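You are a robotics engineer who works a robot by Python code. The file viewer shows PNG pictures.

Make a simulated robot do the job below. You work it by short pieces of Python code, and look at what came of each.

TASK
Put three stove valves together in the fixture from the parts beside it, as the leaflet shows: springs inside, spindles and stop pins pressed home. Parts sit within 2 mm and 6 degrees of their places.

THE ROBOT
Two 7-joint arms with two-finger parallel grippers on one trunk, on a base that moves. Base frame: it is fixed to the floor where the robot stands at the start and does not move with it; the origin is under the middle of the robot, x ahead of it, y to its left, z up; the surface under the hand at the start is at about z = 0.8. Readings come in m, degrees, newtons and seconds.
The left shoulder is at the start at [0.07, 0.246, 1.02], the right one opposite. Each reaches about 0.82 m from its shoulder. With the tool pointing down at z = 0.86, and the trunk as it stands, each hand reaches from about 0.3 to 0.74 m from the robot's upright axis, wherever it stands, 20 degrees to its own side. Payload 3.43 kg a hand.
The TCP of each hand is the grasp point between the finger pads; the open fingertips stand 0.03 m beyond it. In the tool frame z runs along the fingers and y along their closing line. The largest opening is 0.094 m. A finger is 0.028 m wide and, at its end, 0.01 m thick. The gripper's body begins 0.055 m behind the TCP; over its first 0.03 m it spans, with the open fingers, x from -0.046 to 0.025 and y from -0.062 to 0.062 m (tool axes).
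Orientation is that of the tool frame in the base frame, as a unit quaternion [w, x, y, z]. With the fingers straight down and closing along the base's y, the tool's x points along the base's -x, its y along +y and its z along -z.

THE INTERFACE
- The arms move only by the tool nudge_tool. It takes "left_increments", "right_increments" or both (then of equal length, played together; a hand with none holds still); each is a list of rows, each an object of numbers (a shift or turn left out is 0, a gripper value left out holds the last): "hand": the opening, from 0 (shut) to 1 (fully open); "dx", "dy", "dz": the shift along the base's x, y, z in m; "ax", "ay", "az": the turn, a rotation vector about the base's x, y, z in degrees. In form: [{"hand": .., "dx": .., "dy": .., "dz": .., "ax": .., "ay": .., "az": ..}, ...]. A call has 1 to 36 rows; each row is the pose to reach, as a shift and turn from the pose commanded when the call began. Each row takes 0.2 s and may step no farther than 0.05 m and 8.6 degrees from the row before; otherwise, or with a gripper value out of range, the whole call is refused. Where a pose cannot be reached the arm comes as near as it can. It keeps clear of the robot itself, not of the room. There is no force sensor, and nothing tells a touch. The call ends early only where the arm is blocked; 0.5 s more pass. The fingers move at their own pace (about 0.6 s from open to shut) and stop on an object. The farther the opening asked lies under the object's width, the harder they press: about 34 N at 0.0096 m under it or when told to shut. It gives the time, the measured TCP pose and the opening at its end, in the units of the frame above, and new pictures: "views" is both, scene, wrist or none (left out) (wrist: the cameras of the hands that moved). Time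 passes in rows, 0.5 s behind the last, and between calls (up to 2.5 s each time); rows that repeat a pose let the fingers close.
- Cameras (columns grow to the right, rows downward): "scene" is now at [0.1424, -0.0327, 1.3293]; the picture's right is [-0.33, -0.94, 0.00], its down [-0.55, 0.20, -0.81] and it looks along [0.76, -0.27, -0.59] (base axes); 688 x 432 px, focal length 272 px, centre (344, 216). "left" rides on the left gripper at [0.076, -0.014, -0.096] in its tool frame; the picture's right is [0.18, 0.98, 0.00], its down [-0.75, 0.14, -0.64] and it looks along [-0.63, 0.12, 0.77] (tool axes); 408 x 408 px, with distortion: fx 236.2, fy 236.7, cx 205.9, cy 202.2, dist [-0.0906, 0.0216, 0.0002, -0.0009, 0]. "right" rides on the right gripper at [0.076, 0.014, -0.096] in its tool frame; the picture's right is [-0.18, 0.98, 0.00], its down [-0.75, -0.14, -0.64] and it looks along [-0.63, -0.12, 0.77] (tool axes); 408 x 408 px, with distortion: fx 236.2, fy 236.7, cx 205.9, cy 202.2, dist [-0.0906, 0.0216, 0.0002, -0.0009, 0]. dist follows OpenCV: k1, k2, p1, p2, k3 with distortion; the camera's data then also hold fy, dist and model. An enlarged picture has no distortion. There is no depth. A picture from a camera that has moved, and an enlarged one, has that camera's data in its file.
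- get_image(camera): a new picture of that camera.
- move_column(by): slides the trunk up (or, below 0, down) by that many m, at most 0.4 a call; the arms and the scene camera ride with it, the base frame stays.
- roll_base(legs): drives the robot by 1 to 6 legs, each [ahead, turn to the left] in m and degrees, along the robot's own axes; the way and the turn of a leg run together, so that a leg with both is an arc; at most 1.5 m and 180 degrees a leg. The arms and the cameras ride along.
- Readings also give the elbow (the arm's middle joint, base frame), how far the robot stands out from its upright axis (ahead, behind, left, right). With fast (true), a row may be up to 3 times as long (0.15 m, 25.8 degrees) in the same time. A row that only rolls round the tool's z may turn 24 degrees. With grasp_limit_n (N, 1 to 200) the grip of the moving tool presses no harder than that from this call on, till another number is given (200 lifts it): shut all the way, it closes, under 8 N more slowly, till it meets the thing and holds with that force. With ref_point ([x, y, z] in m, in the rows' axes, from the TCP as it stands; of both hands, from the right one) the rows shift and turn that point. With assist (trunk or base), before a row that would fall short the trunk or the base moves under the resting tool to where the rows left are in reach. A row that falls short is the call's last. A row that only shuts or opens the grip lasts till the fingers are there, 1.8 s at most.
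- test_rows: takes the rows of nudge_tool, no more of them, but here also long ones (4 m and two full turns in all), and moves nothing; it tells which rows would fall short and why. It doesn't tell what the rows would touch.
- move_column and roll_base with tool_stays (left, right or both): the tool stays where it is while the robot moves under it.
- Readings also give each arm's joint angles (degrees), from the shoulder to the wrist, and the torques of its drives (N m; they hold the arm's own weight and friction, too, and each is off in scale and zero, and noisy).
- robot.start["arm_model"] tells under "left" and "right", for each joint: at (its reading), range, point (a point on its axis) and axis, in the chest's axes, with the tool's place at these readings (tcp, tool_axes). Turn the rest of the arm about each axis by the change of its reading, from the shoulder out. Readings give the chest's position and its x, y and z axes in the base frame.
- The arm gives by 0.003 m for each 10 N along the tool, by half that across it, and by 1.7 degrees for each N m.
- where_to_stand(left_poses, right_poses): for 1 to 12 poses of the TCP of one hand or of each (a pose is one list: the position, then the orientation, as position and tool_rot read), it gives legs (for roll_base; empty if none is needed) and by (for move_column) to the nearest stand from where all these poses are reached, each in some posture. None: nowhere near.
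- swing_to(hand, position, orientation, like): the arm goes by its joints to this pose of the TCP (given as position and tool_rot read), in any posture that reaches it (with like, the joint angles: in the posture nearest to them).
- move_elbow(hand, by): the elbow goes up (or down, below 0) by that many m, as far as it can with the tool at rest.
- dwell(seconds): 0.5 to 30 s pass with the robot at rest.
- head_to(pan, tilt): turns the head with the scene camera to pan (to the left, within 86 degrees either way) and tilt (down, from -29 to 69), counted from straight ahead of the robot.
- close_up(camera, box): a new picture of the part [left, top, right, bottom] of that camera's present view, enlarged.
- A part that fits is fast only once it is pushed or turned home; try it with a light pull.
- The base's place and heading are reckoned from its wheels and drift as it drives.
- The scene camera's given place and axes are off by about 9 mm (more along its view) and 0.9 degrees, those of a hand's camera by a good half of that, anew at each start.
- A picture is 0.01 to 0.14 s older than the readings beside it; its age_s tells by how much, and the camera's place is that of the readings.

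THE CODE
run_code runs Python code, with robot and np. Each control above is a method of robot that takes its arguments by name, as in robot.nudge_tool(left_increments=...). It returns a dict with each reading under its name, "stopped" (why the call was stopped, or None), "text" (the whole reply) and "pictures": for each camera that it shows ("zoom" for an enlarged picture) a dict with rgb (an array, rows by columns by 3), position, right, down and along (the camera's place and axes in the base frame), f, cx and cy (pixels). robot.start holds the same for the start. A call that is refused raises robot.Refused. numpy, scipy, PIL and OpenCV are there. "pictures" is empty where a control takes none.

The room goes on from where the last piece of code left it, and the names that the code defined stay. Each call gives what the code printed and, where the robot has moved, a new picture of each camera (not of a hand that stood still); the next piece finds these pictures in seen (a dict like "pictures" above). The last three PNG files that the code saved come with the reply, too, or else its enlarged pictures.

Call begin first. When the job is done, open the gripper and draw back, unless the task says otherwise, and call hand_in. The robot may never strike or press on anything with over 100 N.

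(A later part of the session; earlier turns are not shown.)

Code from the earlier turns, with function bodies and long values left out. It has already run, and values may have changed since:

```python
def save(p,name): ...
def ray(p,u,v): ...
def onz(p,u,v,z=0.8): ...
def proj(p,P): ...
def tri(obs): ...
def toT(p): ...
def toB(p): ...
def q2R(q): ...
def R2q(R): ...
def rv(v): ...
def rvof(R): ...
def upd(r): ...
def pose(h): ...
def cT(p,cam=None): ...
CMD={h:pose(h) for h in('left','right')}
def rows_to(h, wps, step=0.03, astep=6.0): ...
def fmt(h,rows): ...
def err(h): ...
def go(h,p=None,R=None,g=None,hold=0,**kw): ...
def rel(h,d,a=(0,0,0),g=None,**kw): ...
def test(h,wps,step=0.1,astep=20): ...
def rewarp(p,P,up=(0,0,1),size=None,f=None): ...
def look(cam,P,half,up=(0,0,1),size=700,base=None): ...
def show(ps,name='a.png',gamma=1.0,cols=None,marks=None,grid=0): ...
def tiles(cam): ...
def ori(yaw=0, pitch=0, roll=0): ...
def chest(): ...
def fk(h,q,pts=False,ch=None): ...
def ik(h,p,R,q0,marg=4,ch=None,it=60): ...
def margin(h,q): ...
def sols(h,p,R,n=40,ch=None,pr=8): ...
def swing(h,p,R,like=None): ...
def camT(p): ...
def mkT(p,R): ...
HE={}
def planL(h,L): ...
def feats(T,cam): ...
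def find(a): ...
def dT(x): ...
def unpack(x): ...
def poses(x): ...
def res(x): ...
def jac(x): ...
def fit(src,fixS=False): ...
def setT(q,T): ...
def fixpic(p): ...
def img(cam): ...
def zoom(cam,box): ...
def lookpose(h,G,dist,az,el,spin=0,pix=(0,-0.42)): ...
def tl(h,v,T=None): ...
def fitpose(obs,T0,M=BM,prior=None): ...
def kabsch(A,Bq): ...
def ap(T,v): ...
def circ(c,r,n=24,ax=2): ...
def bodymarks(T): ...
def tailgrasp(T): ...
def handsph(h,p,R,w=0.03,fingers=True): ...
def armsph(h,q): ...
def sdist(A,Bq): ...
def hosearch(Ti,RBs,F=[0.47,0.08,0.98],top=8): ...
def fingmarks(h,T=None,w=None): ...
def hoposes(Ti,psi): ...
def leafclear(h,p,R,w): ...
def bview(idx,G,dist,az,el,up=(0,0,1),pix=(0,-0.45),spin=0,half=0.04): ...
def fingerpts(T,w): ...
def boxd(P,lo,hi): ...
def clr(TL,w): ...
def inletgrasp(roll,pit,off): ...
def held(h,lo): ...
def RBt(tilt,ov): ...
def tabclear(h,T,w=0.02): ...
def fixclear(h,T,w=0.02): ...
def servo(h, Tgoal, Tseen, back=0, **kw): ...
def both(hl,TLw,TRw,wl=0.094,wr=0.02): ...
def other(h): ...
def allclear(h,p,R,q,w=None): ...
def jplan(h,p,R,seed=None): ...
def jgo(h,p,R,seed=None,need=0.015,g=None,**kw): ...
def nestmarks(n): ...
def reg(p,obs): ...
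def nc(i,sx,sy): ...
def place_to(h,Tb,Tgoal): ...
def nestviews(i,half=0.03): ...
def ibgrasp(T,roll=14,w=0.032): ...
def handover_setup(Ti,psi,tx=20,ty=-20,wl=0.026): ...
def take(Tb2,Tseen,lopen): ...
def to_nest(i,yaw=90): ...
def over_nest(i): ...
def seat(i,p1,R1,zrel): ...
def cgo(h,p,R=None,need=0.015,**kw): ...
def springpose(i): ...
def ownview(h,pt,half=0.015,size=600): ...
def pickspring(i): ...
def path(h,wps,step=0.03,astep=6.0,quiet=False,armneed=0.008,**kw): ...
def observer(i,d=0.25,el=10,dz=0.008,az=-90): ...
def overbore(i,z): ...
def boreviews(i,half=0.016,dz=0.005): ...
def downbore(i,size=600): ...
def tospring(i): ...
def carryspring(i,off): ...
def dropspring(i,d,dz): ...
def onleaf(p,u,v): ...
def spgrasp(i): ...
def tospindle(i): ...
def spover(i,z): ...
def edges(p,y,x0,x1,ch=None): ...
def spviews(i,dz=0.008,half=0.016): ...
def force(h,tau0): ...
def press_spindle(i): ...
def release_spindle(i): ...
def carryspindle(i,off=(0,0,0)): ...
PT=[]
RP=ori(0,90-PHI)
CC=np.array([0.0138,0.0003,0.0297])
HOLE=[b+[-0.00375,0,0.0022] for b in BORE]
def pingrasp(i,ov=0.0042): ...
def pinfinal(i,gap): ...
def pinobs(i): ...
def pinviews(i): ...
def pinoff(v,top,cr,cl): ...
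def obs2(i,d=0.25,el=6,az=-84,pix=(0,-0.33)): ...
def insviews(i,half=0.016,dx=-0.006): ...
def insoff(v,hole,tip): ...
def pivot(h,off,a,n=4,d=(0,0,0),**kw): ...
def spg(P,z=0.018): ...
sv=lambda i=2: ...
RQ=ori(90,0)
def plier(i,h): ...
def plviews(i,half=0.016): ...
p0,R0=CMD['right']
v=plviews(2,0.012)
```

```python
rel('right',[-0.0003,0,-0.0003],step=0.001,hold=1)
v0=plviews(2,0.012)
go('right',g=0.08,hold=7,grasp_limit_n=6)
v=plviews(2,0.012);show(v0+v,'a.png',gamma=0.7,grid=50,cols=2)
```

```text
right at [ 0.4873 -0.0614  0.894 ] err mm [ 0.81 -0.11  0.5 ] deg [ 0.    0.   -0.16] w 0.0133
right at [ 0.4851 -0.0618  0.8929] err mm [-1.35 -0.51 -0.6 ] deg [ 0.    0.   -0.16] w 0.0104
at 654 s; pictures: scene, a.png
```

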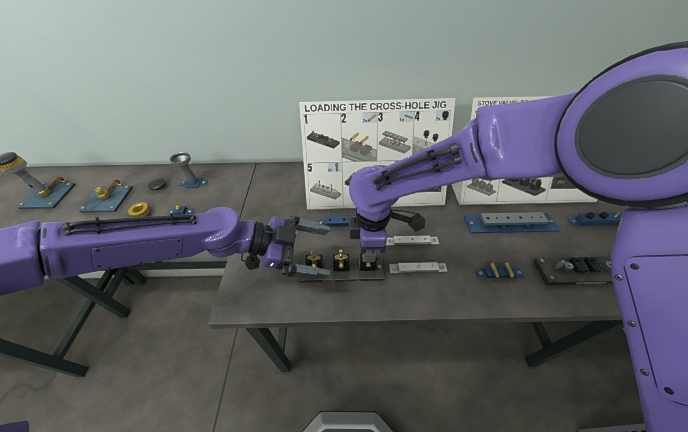

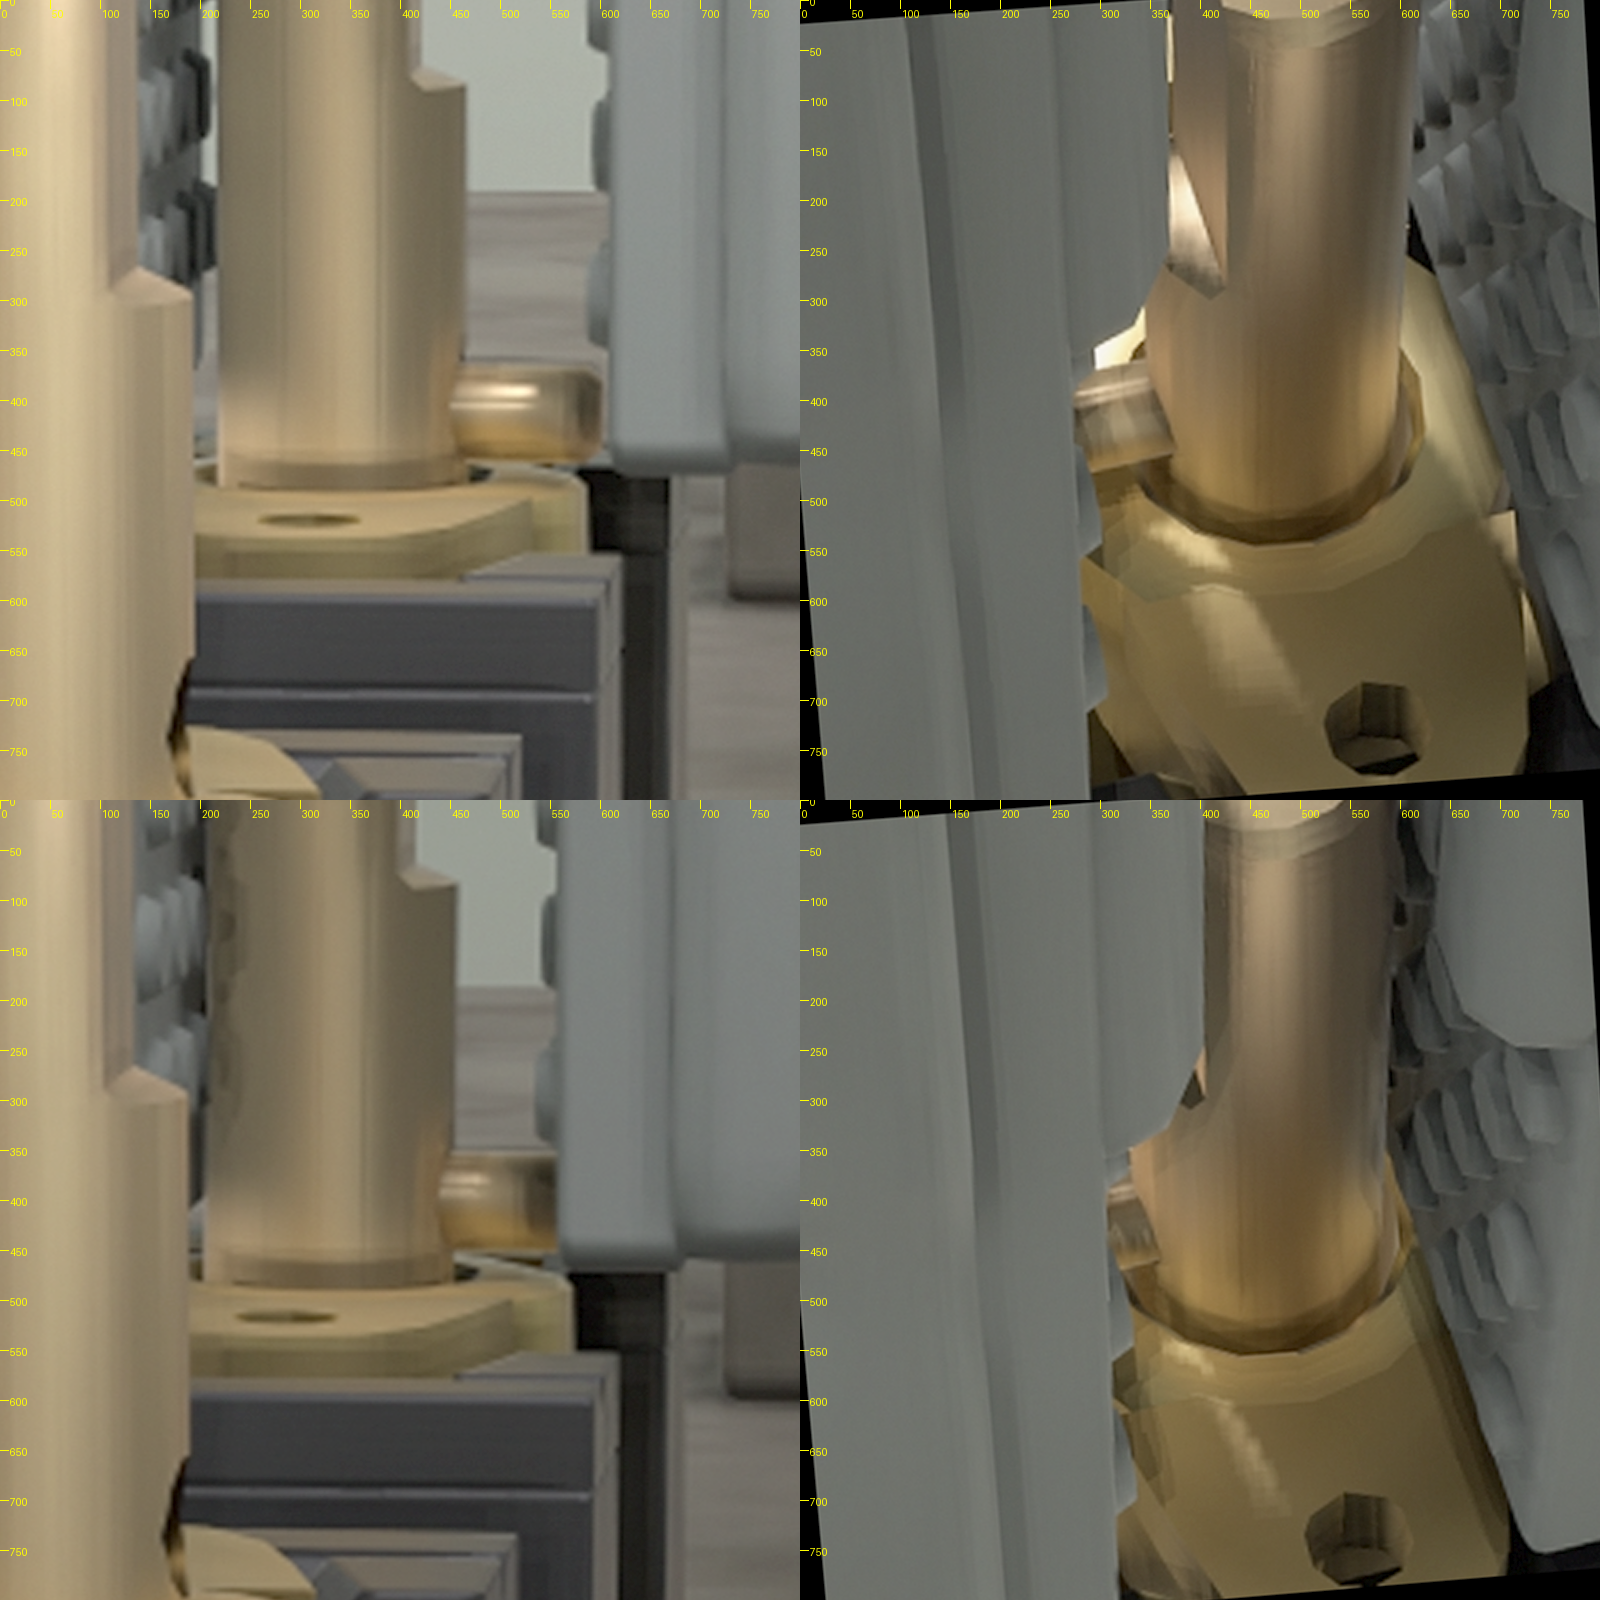

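```python
go('right',g=0.07,hold=5,grasp_limit_n=12)
v0=plviews(2,0.012)
go('right',g=0.2,hold=5)
v=plviews(2,0.012);show(v0+v,'a.png',gamma=0.7,grid=50,cols=2)
```

```text
right at [ 0.4846 -0.0616  0.8928] err mm [-1.91 -0.32 -0.7 ] deg [ 0.    0.   -0.16] w 0.0104
right at [ 0.4847 -0.0615  0.8927] err mm [-1.75 -0.19 -0.8 ] deg [ 0.    0.   -0.16] w 0.0186
at 657 s; pictures: scene, right, a.png
```

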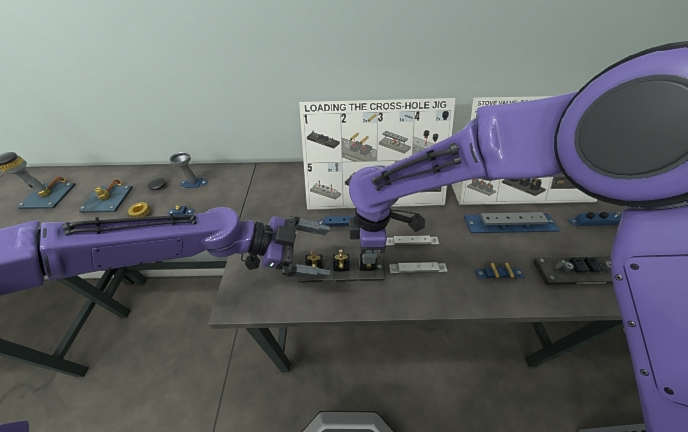

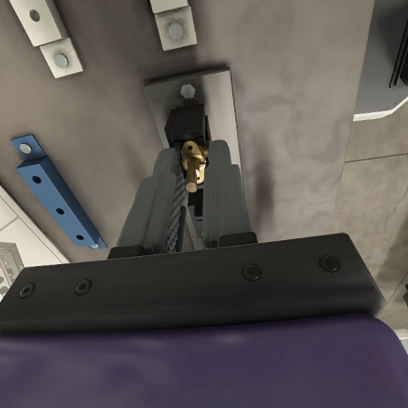

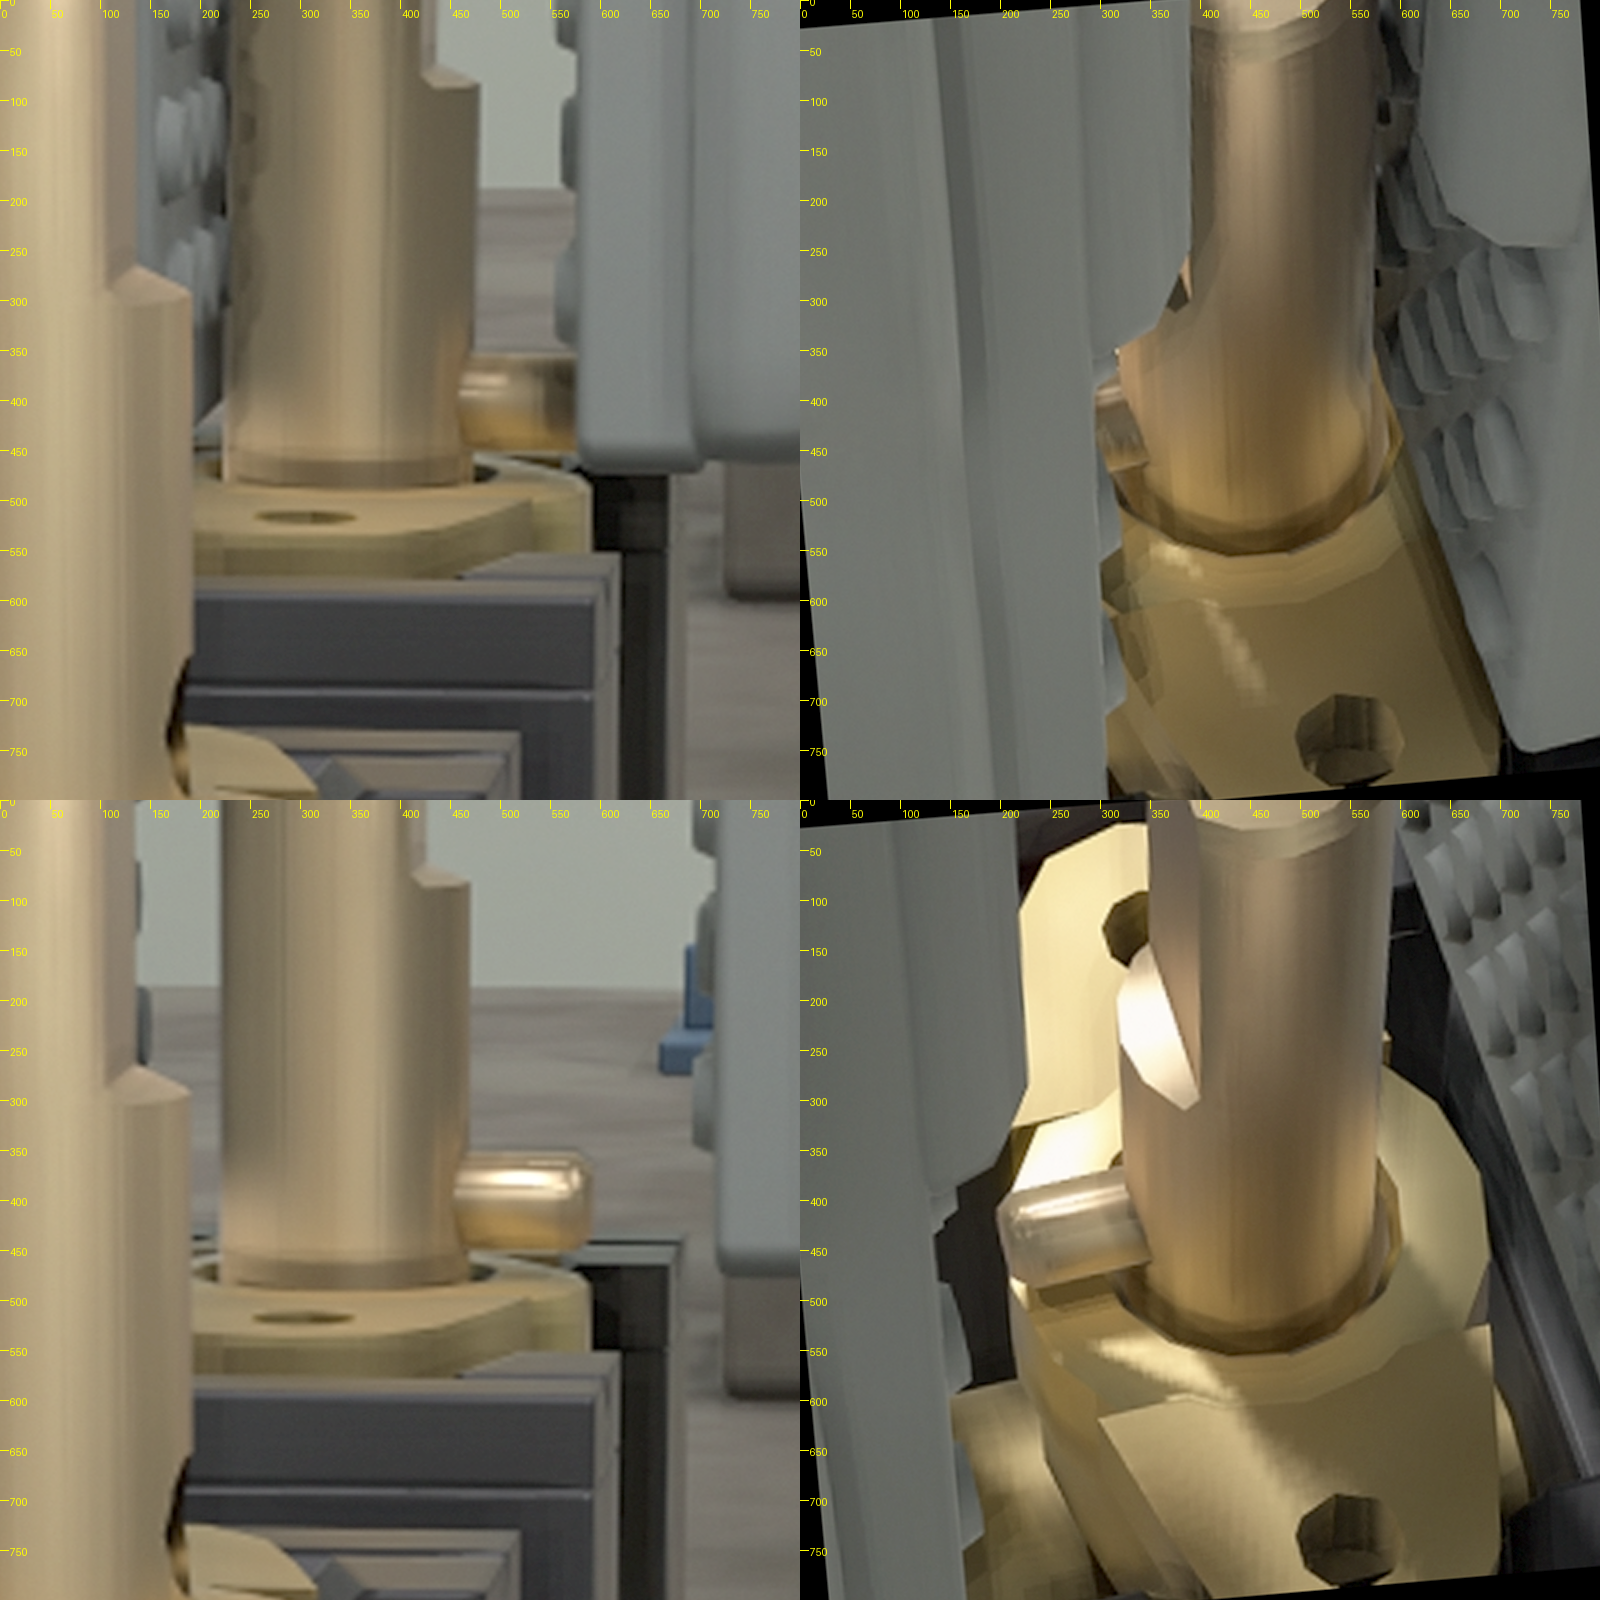

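```python
rel('right',[0,0,0.036],step=0.006,hold=1)
a=look('left',HOLE[2]+[-0.003,0,0],0.008,size=800);b=look('right',HOLE[2],0.008,size=800)
show([a,b],'a.png',gamma=0.7,grid=50)
```

```text
right at [ 0.4856 -0.0611  0.9298] err mm [-0.87  0.17  0.3 ] deg [ 0.    0.   -0.16] w 0.0186
at 659 s; pictures: scene, right, a.png
```

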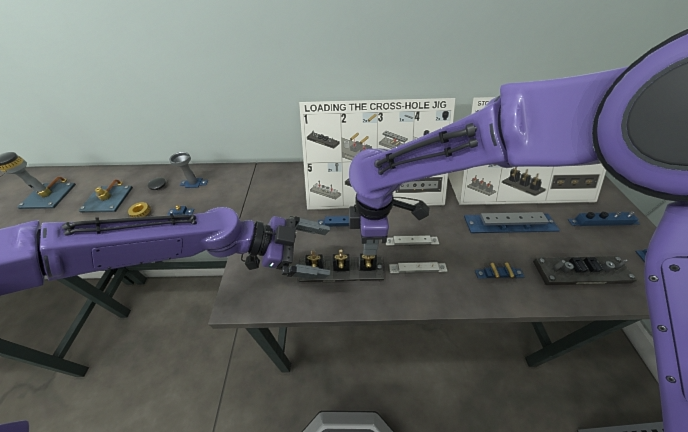

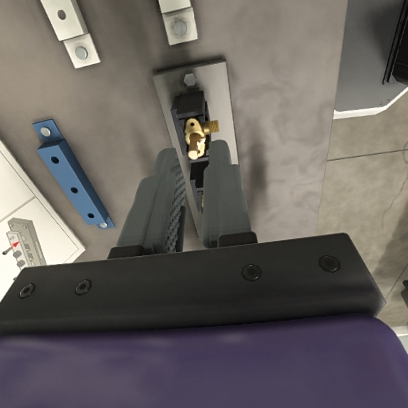

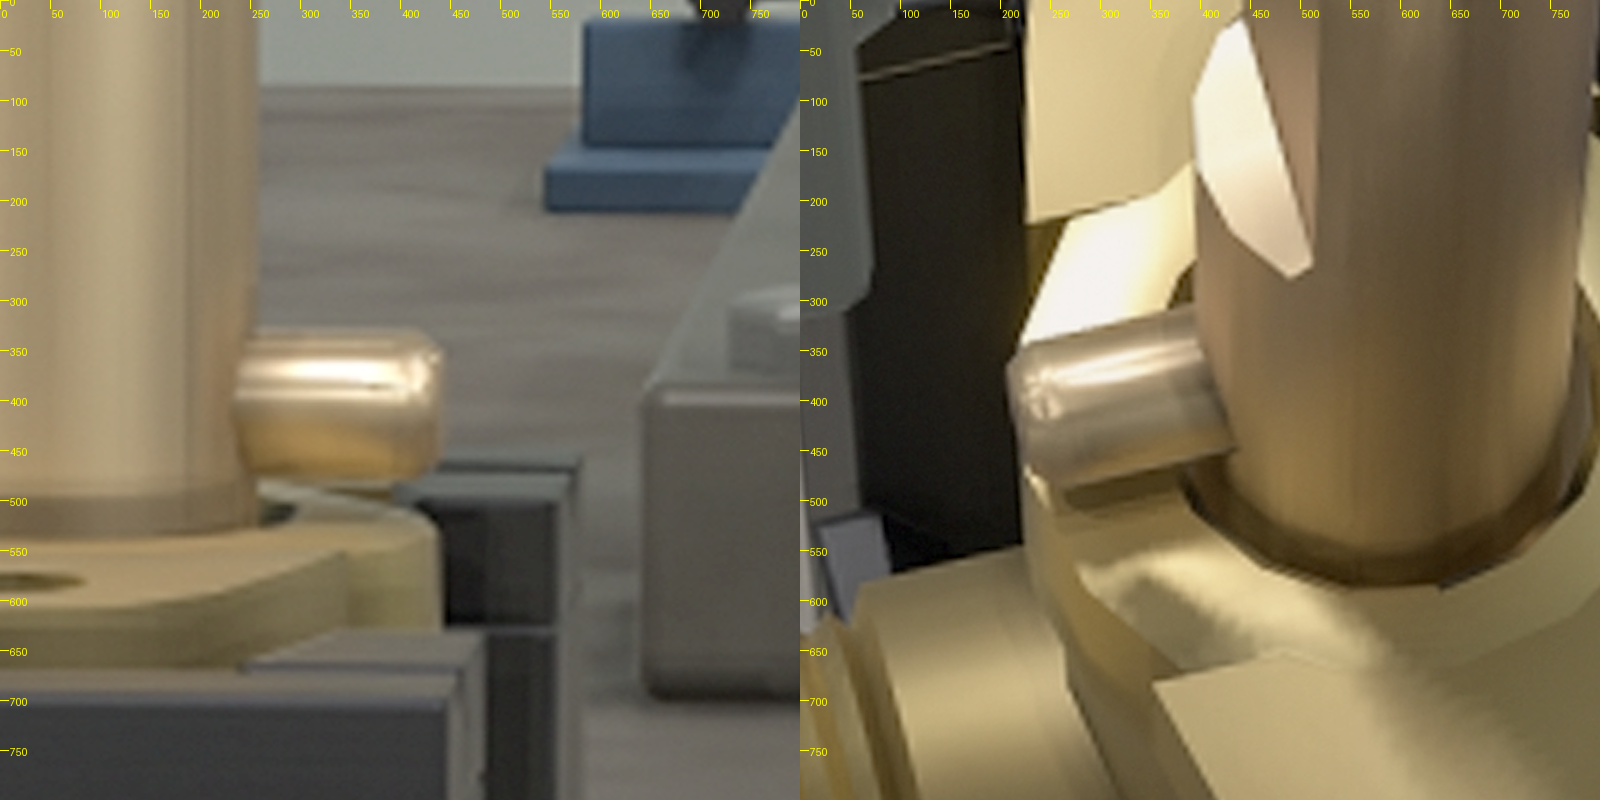

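```python
for ph in (47,50,52,55):
    R_=ori(0,ph);p=PT[1]-[0,0,0.0022]-R_@CC
    q,ok=ik('right',p,R_,[103,42,48,128,-135,-77,134],marg=4)
    S=handsph('right',p,R_,0.009)
    print(ph,p.round(4),ok,q.round(0),allclear('right',p,R_,q,0.009).round(4),(mkT(p,R_)@HE['right'])[:3,3].round(3))
```

```text
47 [ 0.4751 -0.191   0.8448] True [ 103.   48.   44.  129. -142.  -73.  131.] [0.1456 0.0146 0.0527 0.1808 0.1685] [ 0.353 -0.177  0.854]
50 [ 0.4735 -0.191   0.8442] True [ 102.   48.   43.  129. -146.  -75.  134.] [0.1458 0.0103 0.0543 0.182  0.1693] [ 0.351 -0.177  0.847]
52 [ 0.4725 -0.191   0.8436] True [ 101.   48.   43.  130. -149.  -77.  137.] [0.1461 0.0047 0.0555 0.1828 0.1698] [ 0.35  -0.177  0.842]
55 [ 0.471  -0.191   0.8428] True [  99.   48.   43.  130. -153.  -80.  140.] [ 0.1462 -0.0037  0.0575  0.184   0.1706] [ 0.348 -0.177  0.835]
at 659 s; pictures: none, as the robot has not moved
```

```python
rel('right',[0,0,0.025],g=0.09,step=0.012)
go('right',np.array([0.475,-0.16,0.955]),RQ,step=0.02)
sdP=[103,45,46,128,-138,-75,132]
w,c=jplan('right',pingrasp(1)+[0,0,0.08],RP,seed=sdP)
for x in w: print(x[0].round(3))
```

```text
right at [ 0.4856 -0.0621  0.9548] err mm [-0.88 -0.76  0.3 ] deg [-0.05 -0.1  -0.16] w 0.0087
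right at [ 0.4745 -0.1599  0.9542] err mm [-0.51  0.09 -0.8 ] deg [-0.1   0.05 -0.06] w 0.0087
plan [ 116.   53.   46.  136. -128.  -74.  122.] clear arm,table,fix,leaf,rack [0.146 0.051 0.071 0.216 0.182]
[ 0.461 -0.174  0.937]
[ 0.452 -0.185  0.922]
[ 0.446 -0.194  0.91 ]
[ 0.443 -0.201  0.899]
[ 0.443 -0.205  0.892]
[ 0.446 -0.206  0.887]
[ 0.45  -0.205  0.886]
[ 0.456 -0.203  0.888]
[ 0.463 -0.199  0.895]
[ 0.469 -0.195  0.907]
[ 0.475 -0.191  0.923]
at 661 s; pictures: scene, right
```

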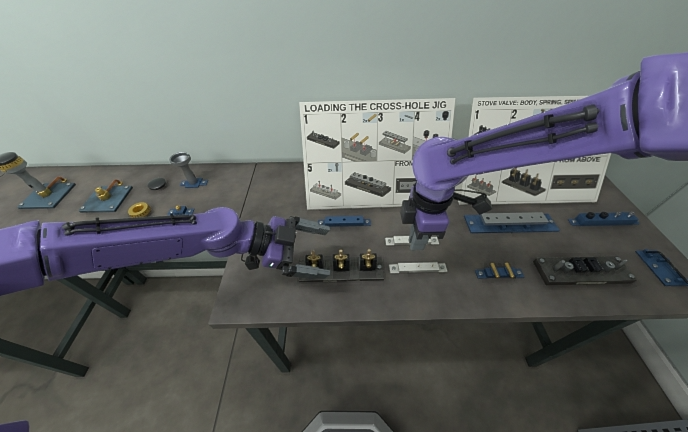

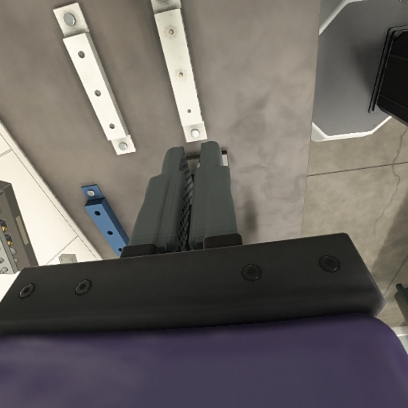

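```python
jgo('right',pingrasp(1)+[0,0,0.08],RP,seed=sdP)
def pinobs2(i):
    p,R=lookpose('left',PT[i],0.40+0.03*i,-113+i*1.5,13-i,0,(0,-0.3))
    q,ok=ik('left',p,R,[115,50,55,80,10,-70,-85],marg=5);print(p,ok,allclear('left',p,R,q).round(3))
    rel('left',[0,0.01,0.05])
    jgo('left',p+[0,0,0.05],R,seed=[115,50,55,80,10,-70,-85]);cgo('left',p,R,need=0.012)
pinobs2(1)
OV=0.0021
go('right',pingrasp(1,OV)+[0,-0.0002,0.03],RP,step=0.015)
go('right',pingrasp(1,OV)+[0,-0.0002,0.005],RP,step=0.005,hold=2)
v=pinviews(1);show(v,'a.png',gamma=0.7,grid=50)
```

```text
plan [ 116.   53.   46.  136. -128.  -74.  122.] clear arm,table,fix,leaf,rack [0.146 0.051 0.071 0.216 0.182]
right at [ 0.4747 -0.1913  0.9233] err mm [-0.46 -0.27  0.46] deg [-0.04 -0.08  0.08] w 0.0087
[0.5905 0.0824 0.9173] True [0.233 0.071 0.026 0.084 0.054]
left at [0.4714 0.0691 0.9697] err mm [ 0.55 -0.24 -0.78] deg [-0.28 -0.06  0.01] w 0.0941
plan [100.  27.  57.  58.  17. -91. -86.] clear arm,table,fix,leaf,rack [0.178 0.101 0.033 0.109 0.097]
left at [0.5917 0.0823 0.9663] err mm [ 1.13 -0.09 -0.99] deg [-0.23 -0.07 -0.06] w 0.0941
clear [0.223 0.071 0.026 0.084 0.054]
left at [0.5908 0.0825 0.917 ] err mm [ 0.29  0.12 -0.29] deg [-0.36  0.03 -0.06] w 0.0941
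right at [ 0.475  -0.1923  0.8745] err mm [-0.11 -1.09 -0.44] deg [-0.12 -0.16 -0.  ] w 0.0087
right at [ 0.4747 -0.1931  0.8493] err mm [-0.39 -1.85 -0.64] deg [-0.04 -0.08  0.08] w 0.0087
at 674 s; pictures: scene, right, left, a.png
```

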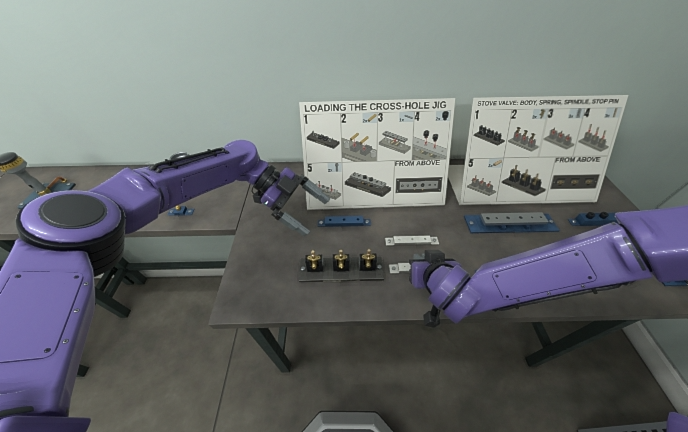

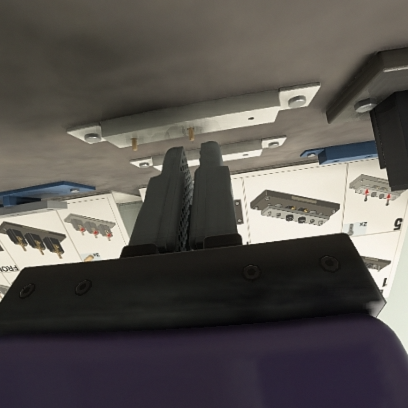

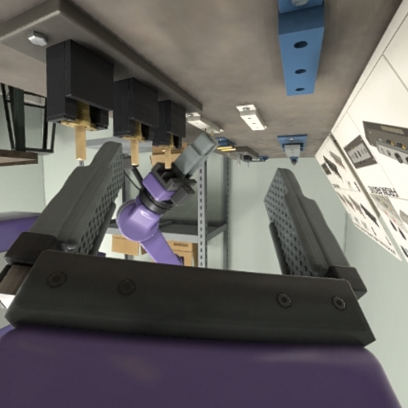

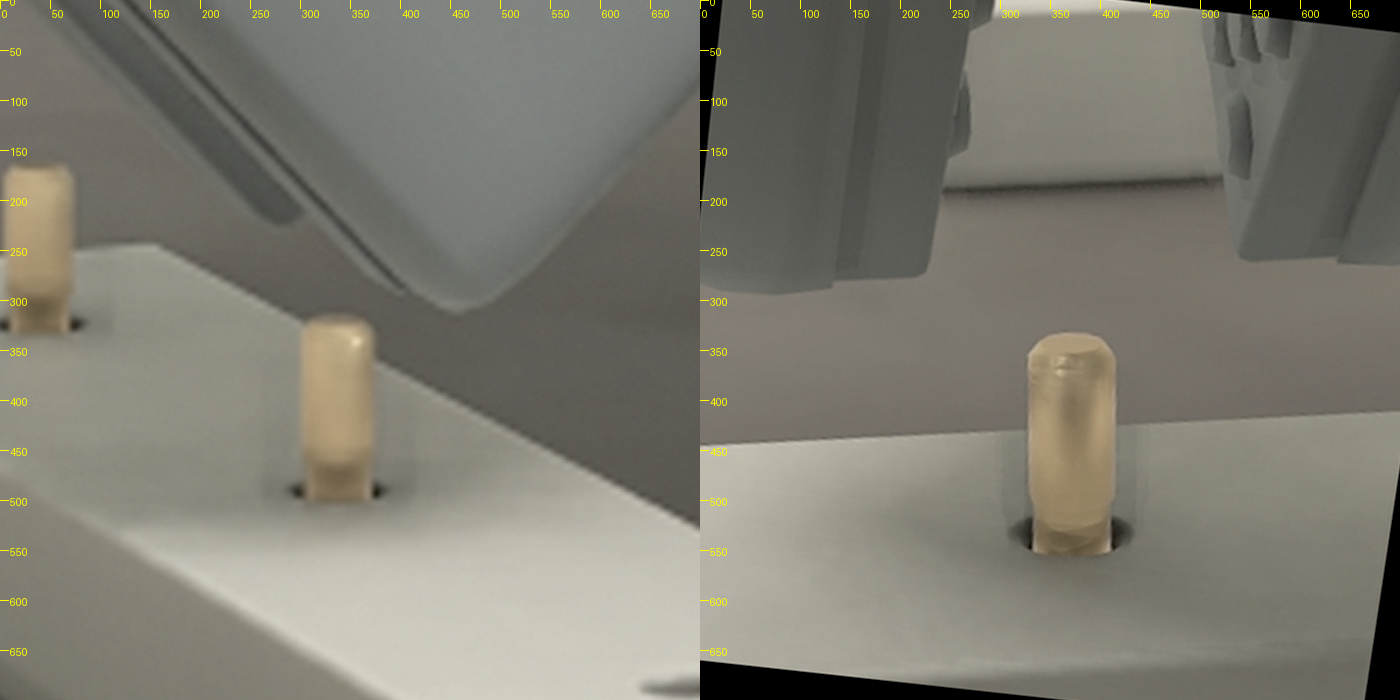

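```python
o=pinoff(v,[(338,319),(371,343)],[(282,223),(543,259)],[(402,294),(224,272)])
print(o*1000)
rel('right',np.array([0,0,-0.0027])-o,step=0.001,hold=2)
v=pinviews(1);show(v,'a.png',gamma=0.7,grid=50)
```

```text
top [ 0.4874 -0.1916  0.8173] [0.45, 0.45] right corner [ 0.09 -5.97  2.77] [0.49, 0.49] left corner [-0.48  5.23  2.45] [0.04, 0.04]
[ 0.0861 -0.371   2.772 ]
right at [ 0.4771 -0.1917  0.8438] err mm [ 2.08 -0.85 -0.67] deg [-0.04 -0.08  0.08] w 0.0087
at 676 s; pictures: scene, right, a.png
```

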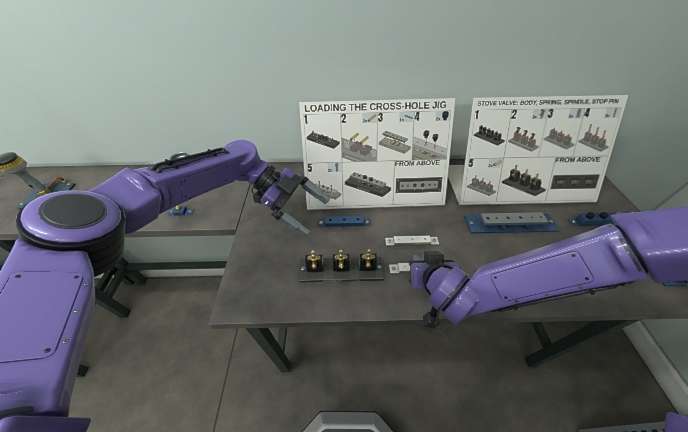

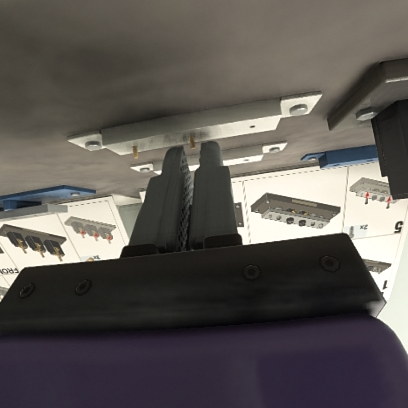

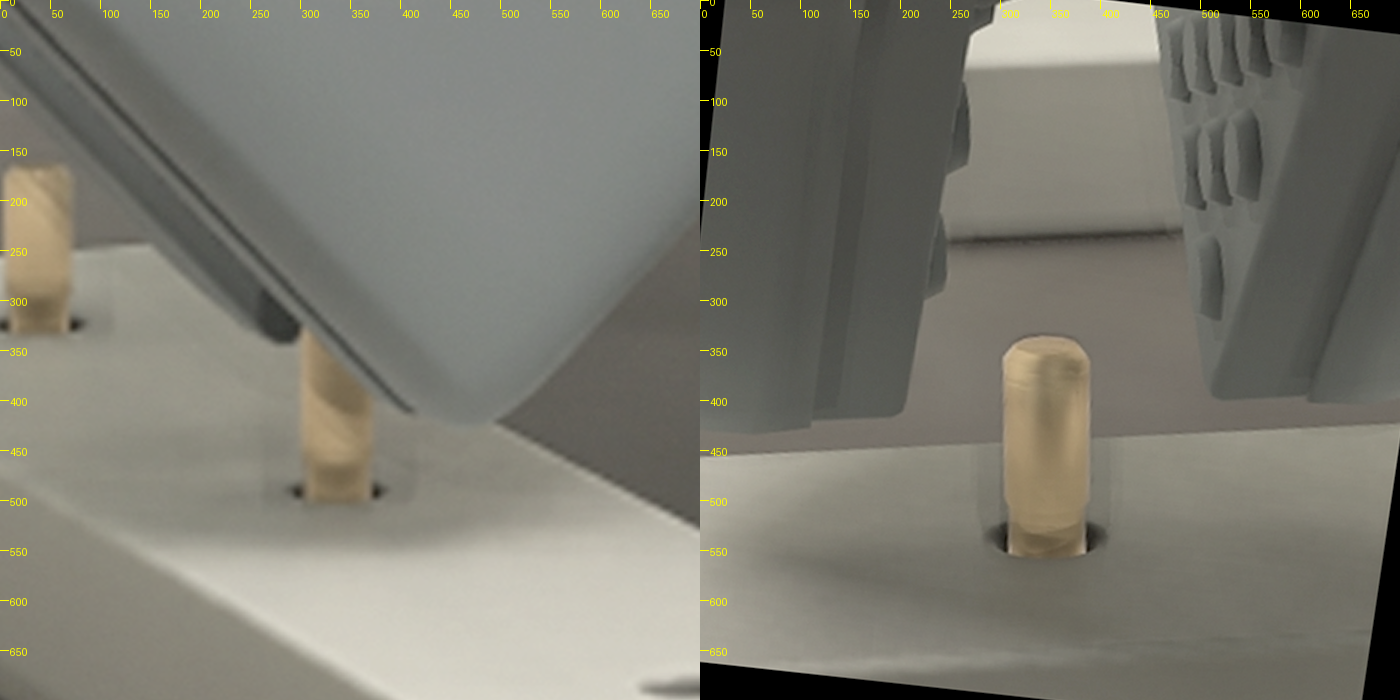

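```python
o=pinoff(v,[(338,319),(347,346)],[(286,344),(514,398)],[(408,413),(200,414)])
print(o*1000)
rel('right',np.array([0,0,-0.0027])-o,step=0.001,hold=3)
v=pinviews(1);show(v,'a.png',gamma=0.7,grid=50)
```

```text
top [ 0.4877 -0.1908  0.8174] [0.61, 0.61] right corner [-0.03 -5.84 -2.15] [0.59, 0.59] left corner [-0.74  5.29 -2.41] [0.17, 0.17]
[-0.0281 -0.2727 -2.1529]
right at [ 0.4753 -0.1926  0.8435] err mm [ 0.2  -2.04 -0.42] deg [-0.04 -0.08  0.08] w 0.0087
at 677 s; pictures: scene, a.png
```

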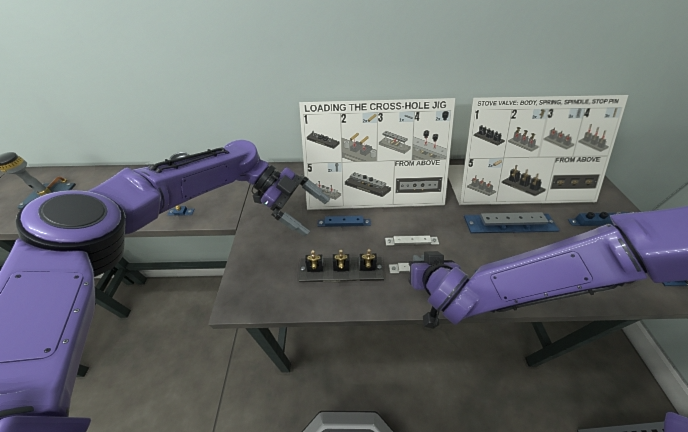

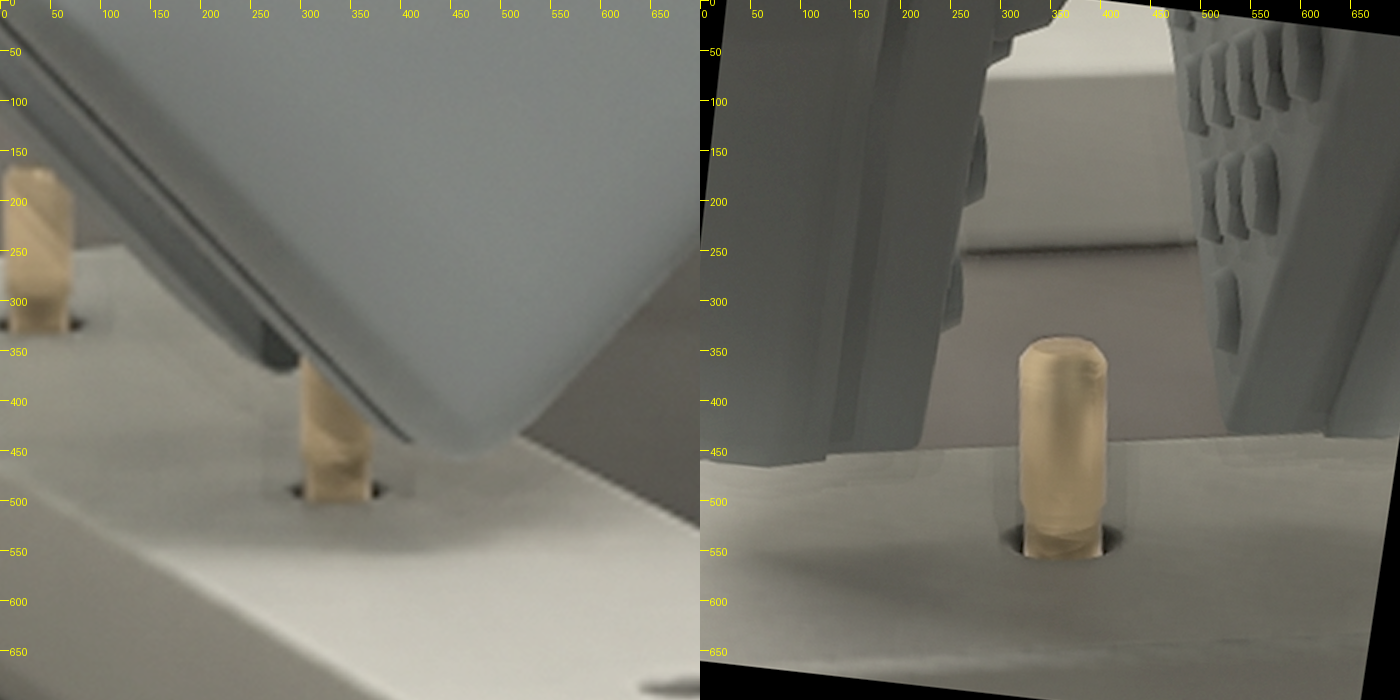

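```python
rel('right',[0,0.0004,0.0003],step=0.001,hold=2)
v0=pinviews(1)
go('right',g=0.004,hold=6,grasp_limit_n=10)
v=pinviews(1);show(v0+v,'a.png',gamma=0.7,grid=50,cols=2)
```

```text
right at [ 0.4749 -0.1908  0.8437] err mm [-0.15 -0.64 -0.52] deg [-0.12 -0.16 -0.  ] w 0.0087
right at [ 0.4749 -0.1914  0.844 ] err mm [-0.19 -1.2  -0.22] deg [ 0.22 -0.04  0.03] w 0.0025
at 679 s; pictures: scene, right, a.png
```

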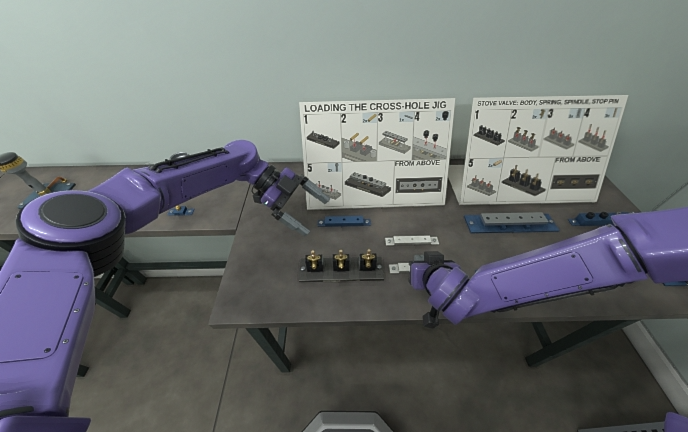

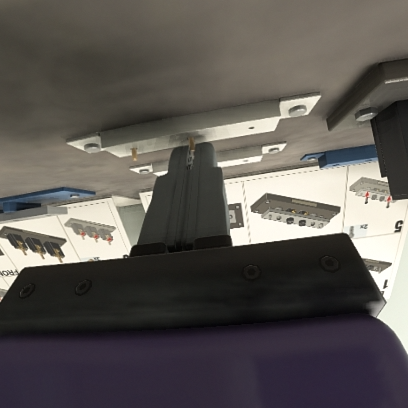

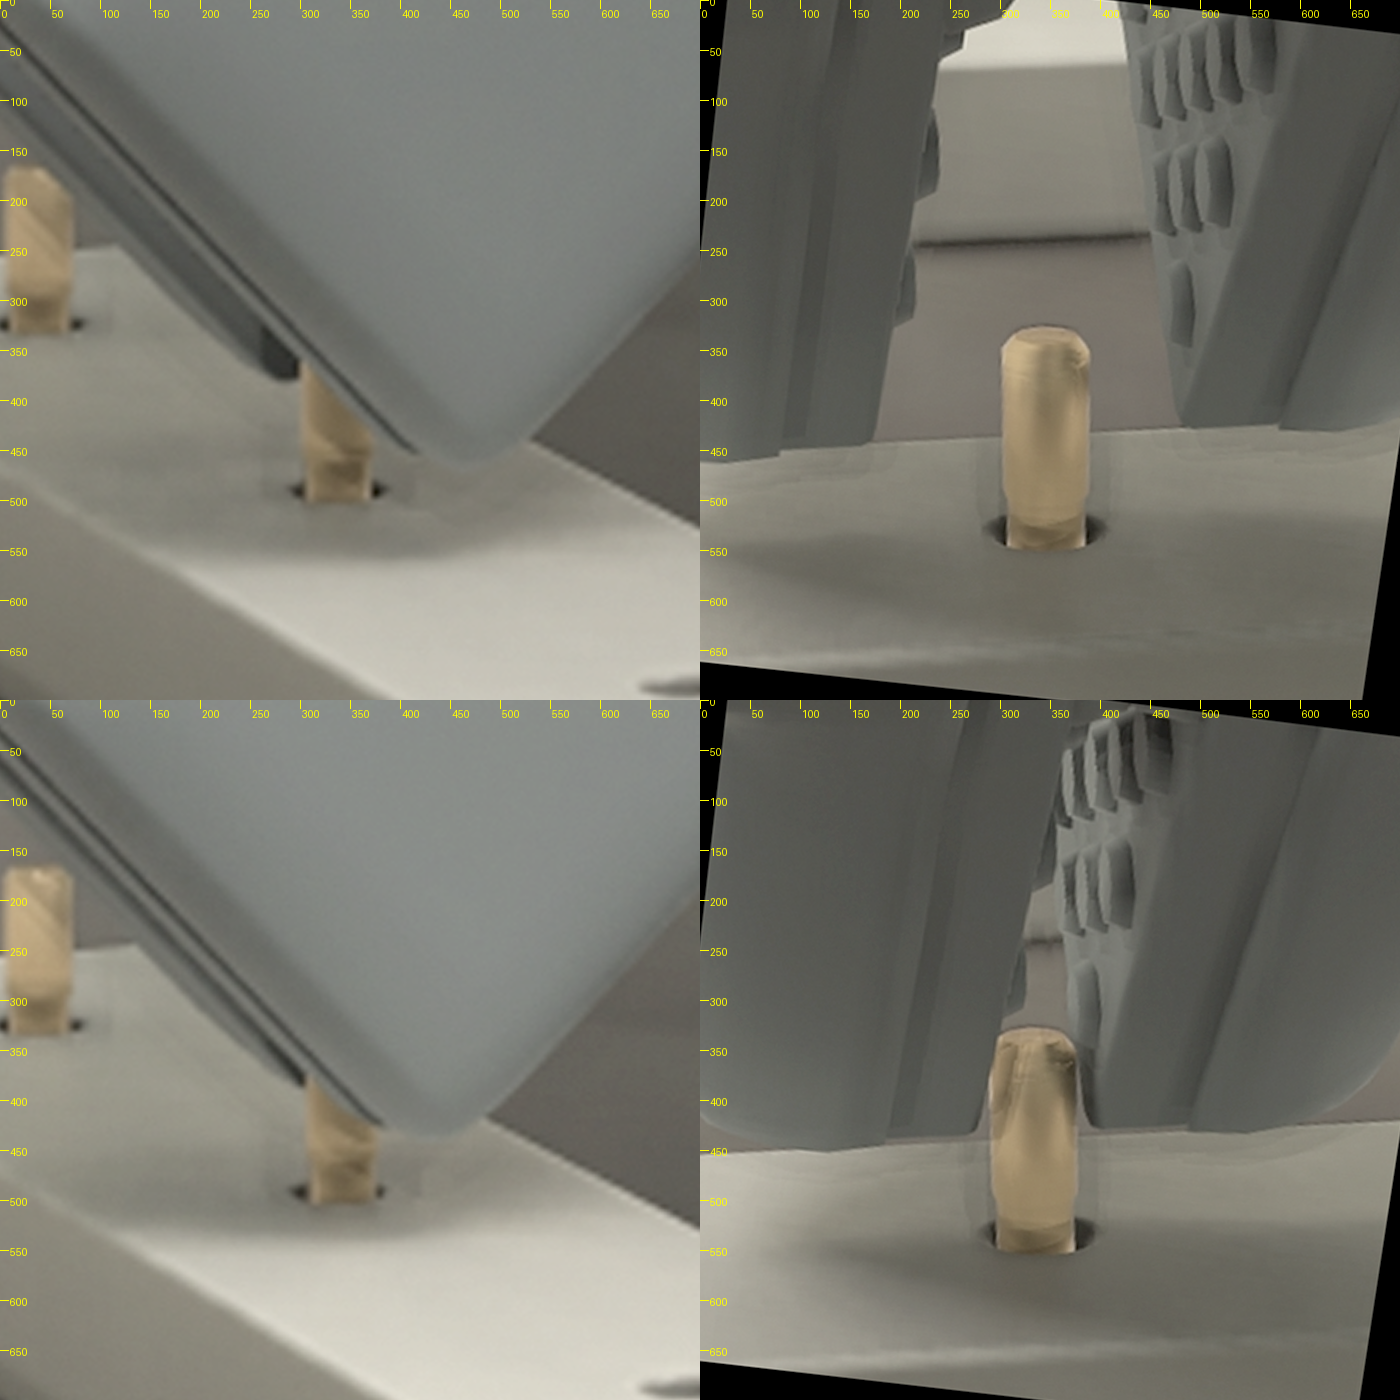

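```python
rel('right',[0,0,0.0035],step=0.001,hold=2)
v0=pinviews(1)
robot.dwell(seconds=2)
v=pinviews(1);show(v0+v,'a.png',gamma=0.7,grid=50,cols=2)
```

```text
right at [ 0.4743 -0.1896  0.847 ] err mm [-0.76  0.54 -0.72] deg [ 0.13  0.04 -0.13] w 0.0025
at 683 s; pictures: scene, right, a.png
```

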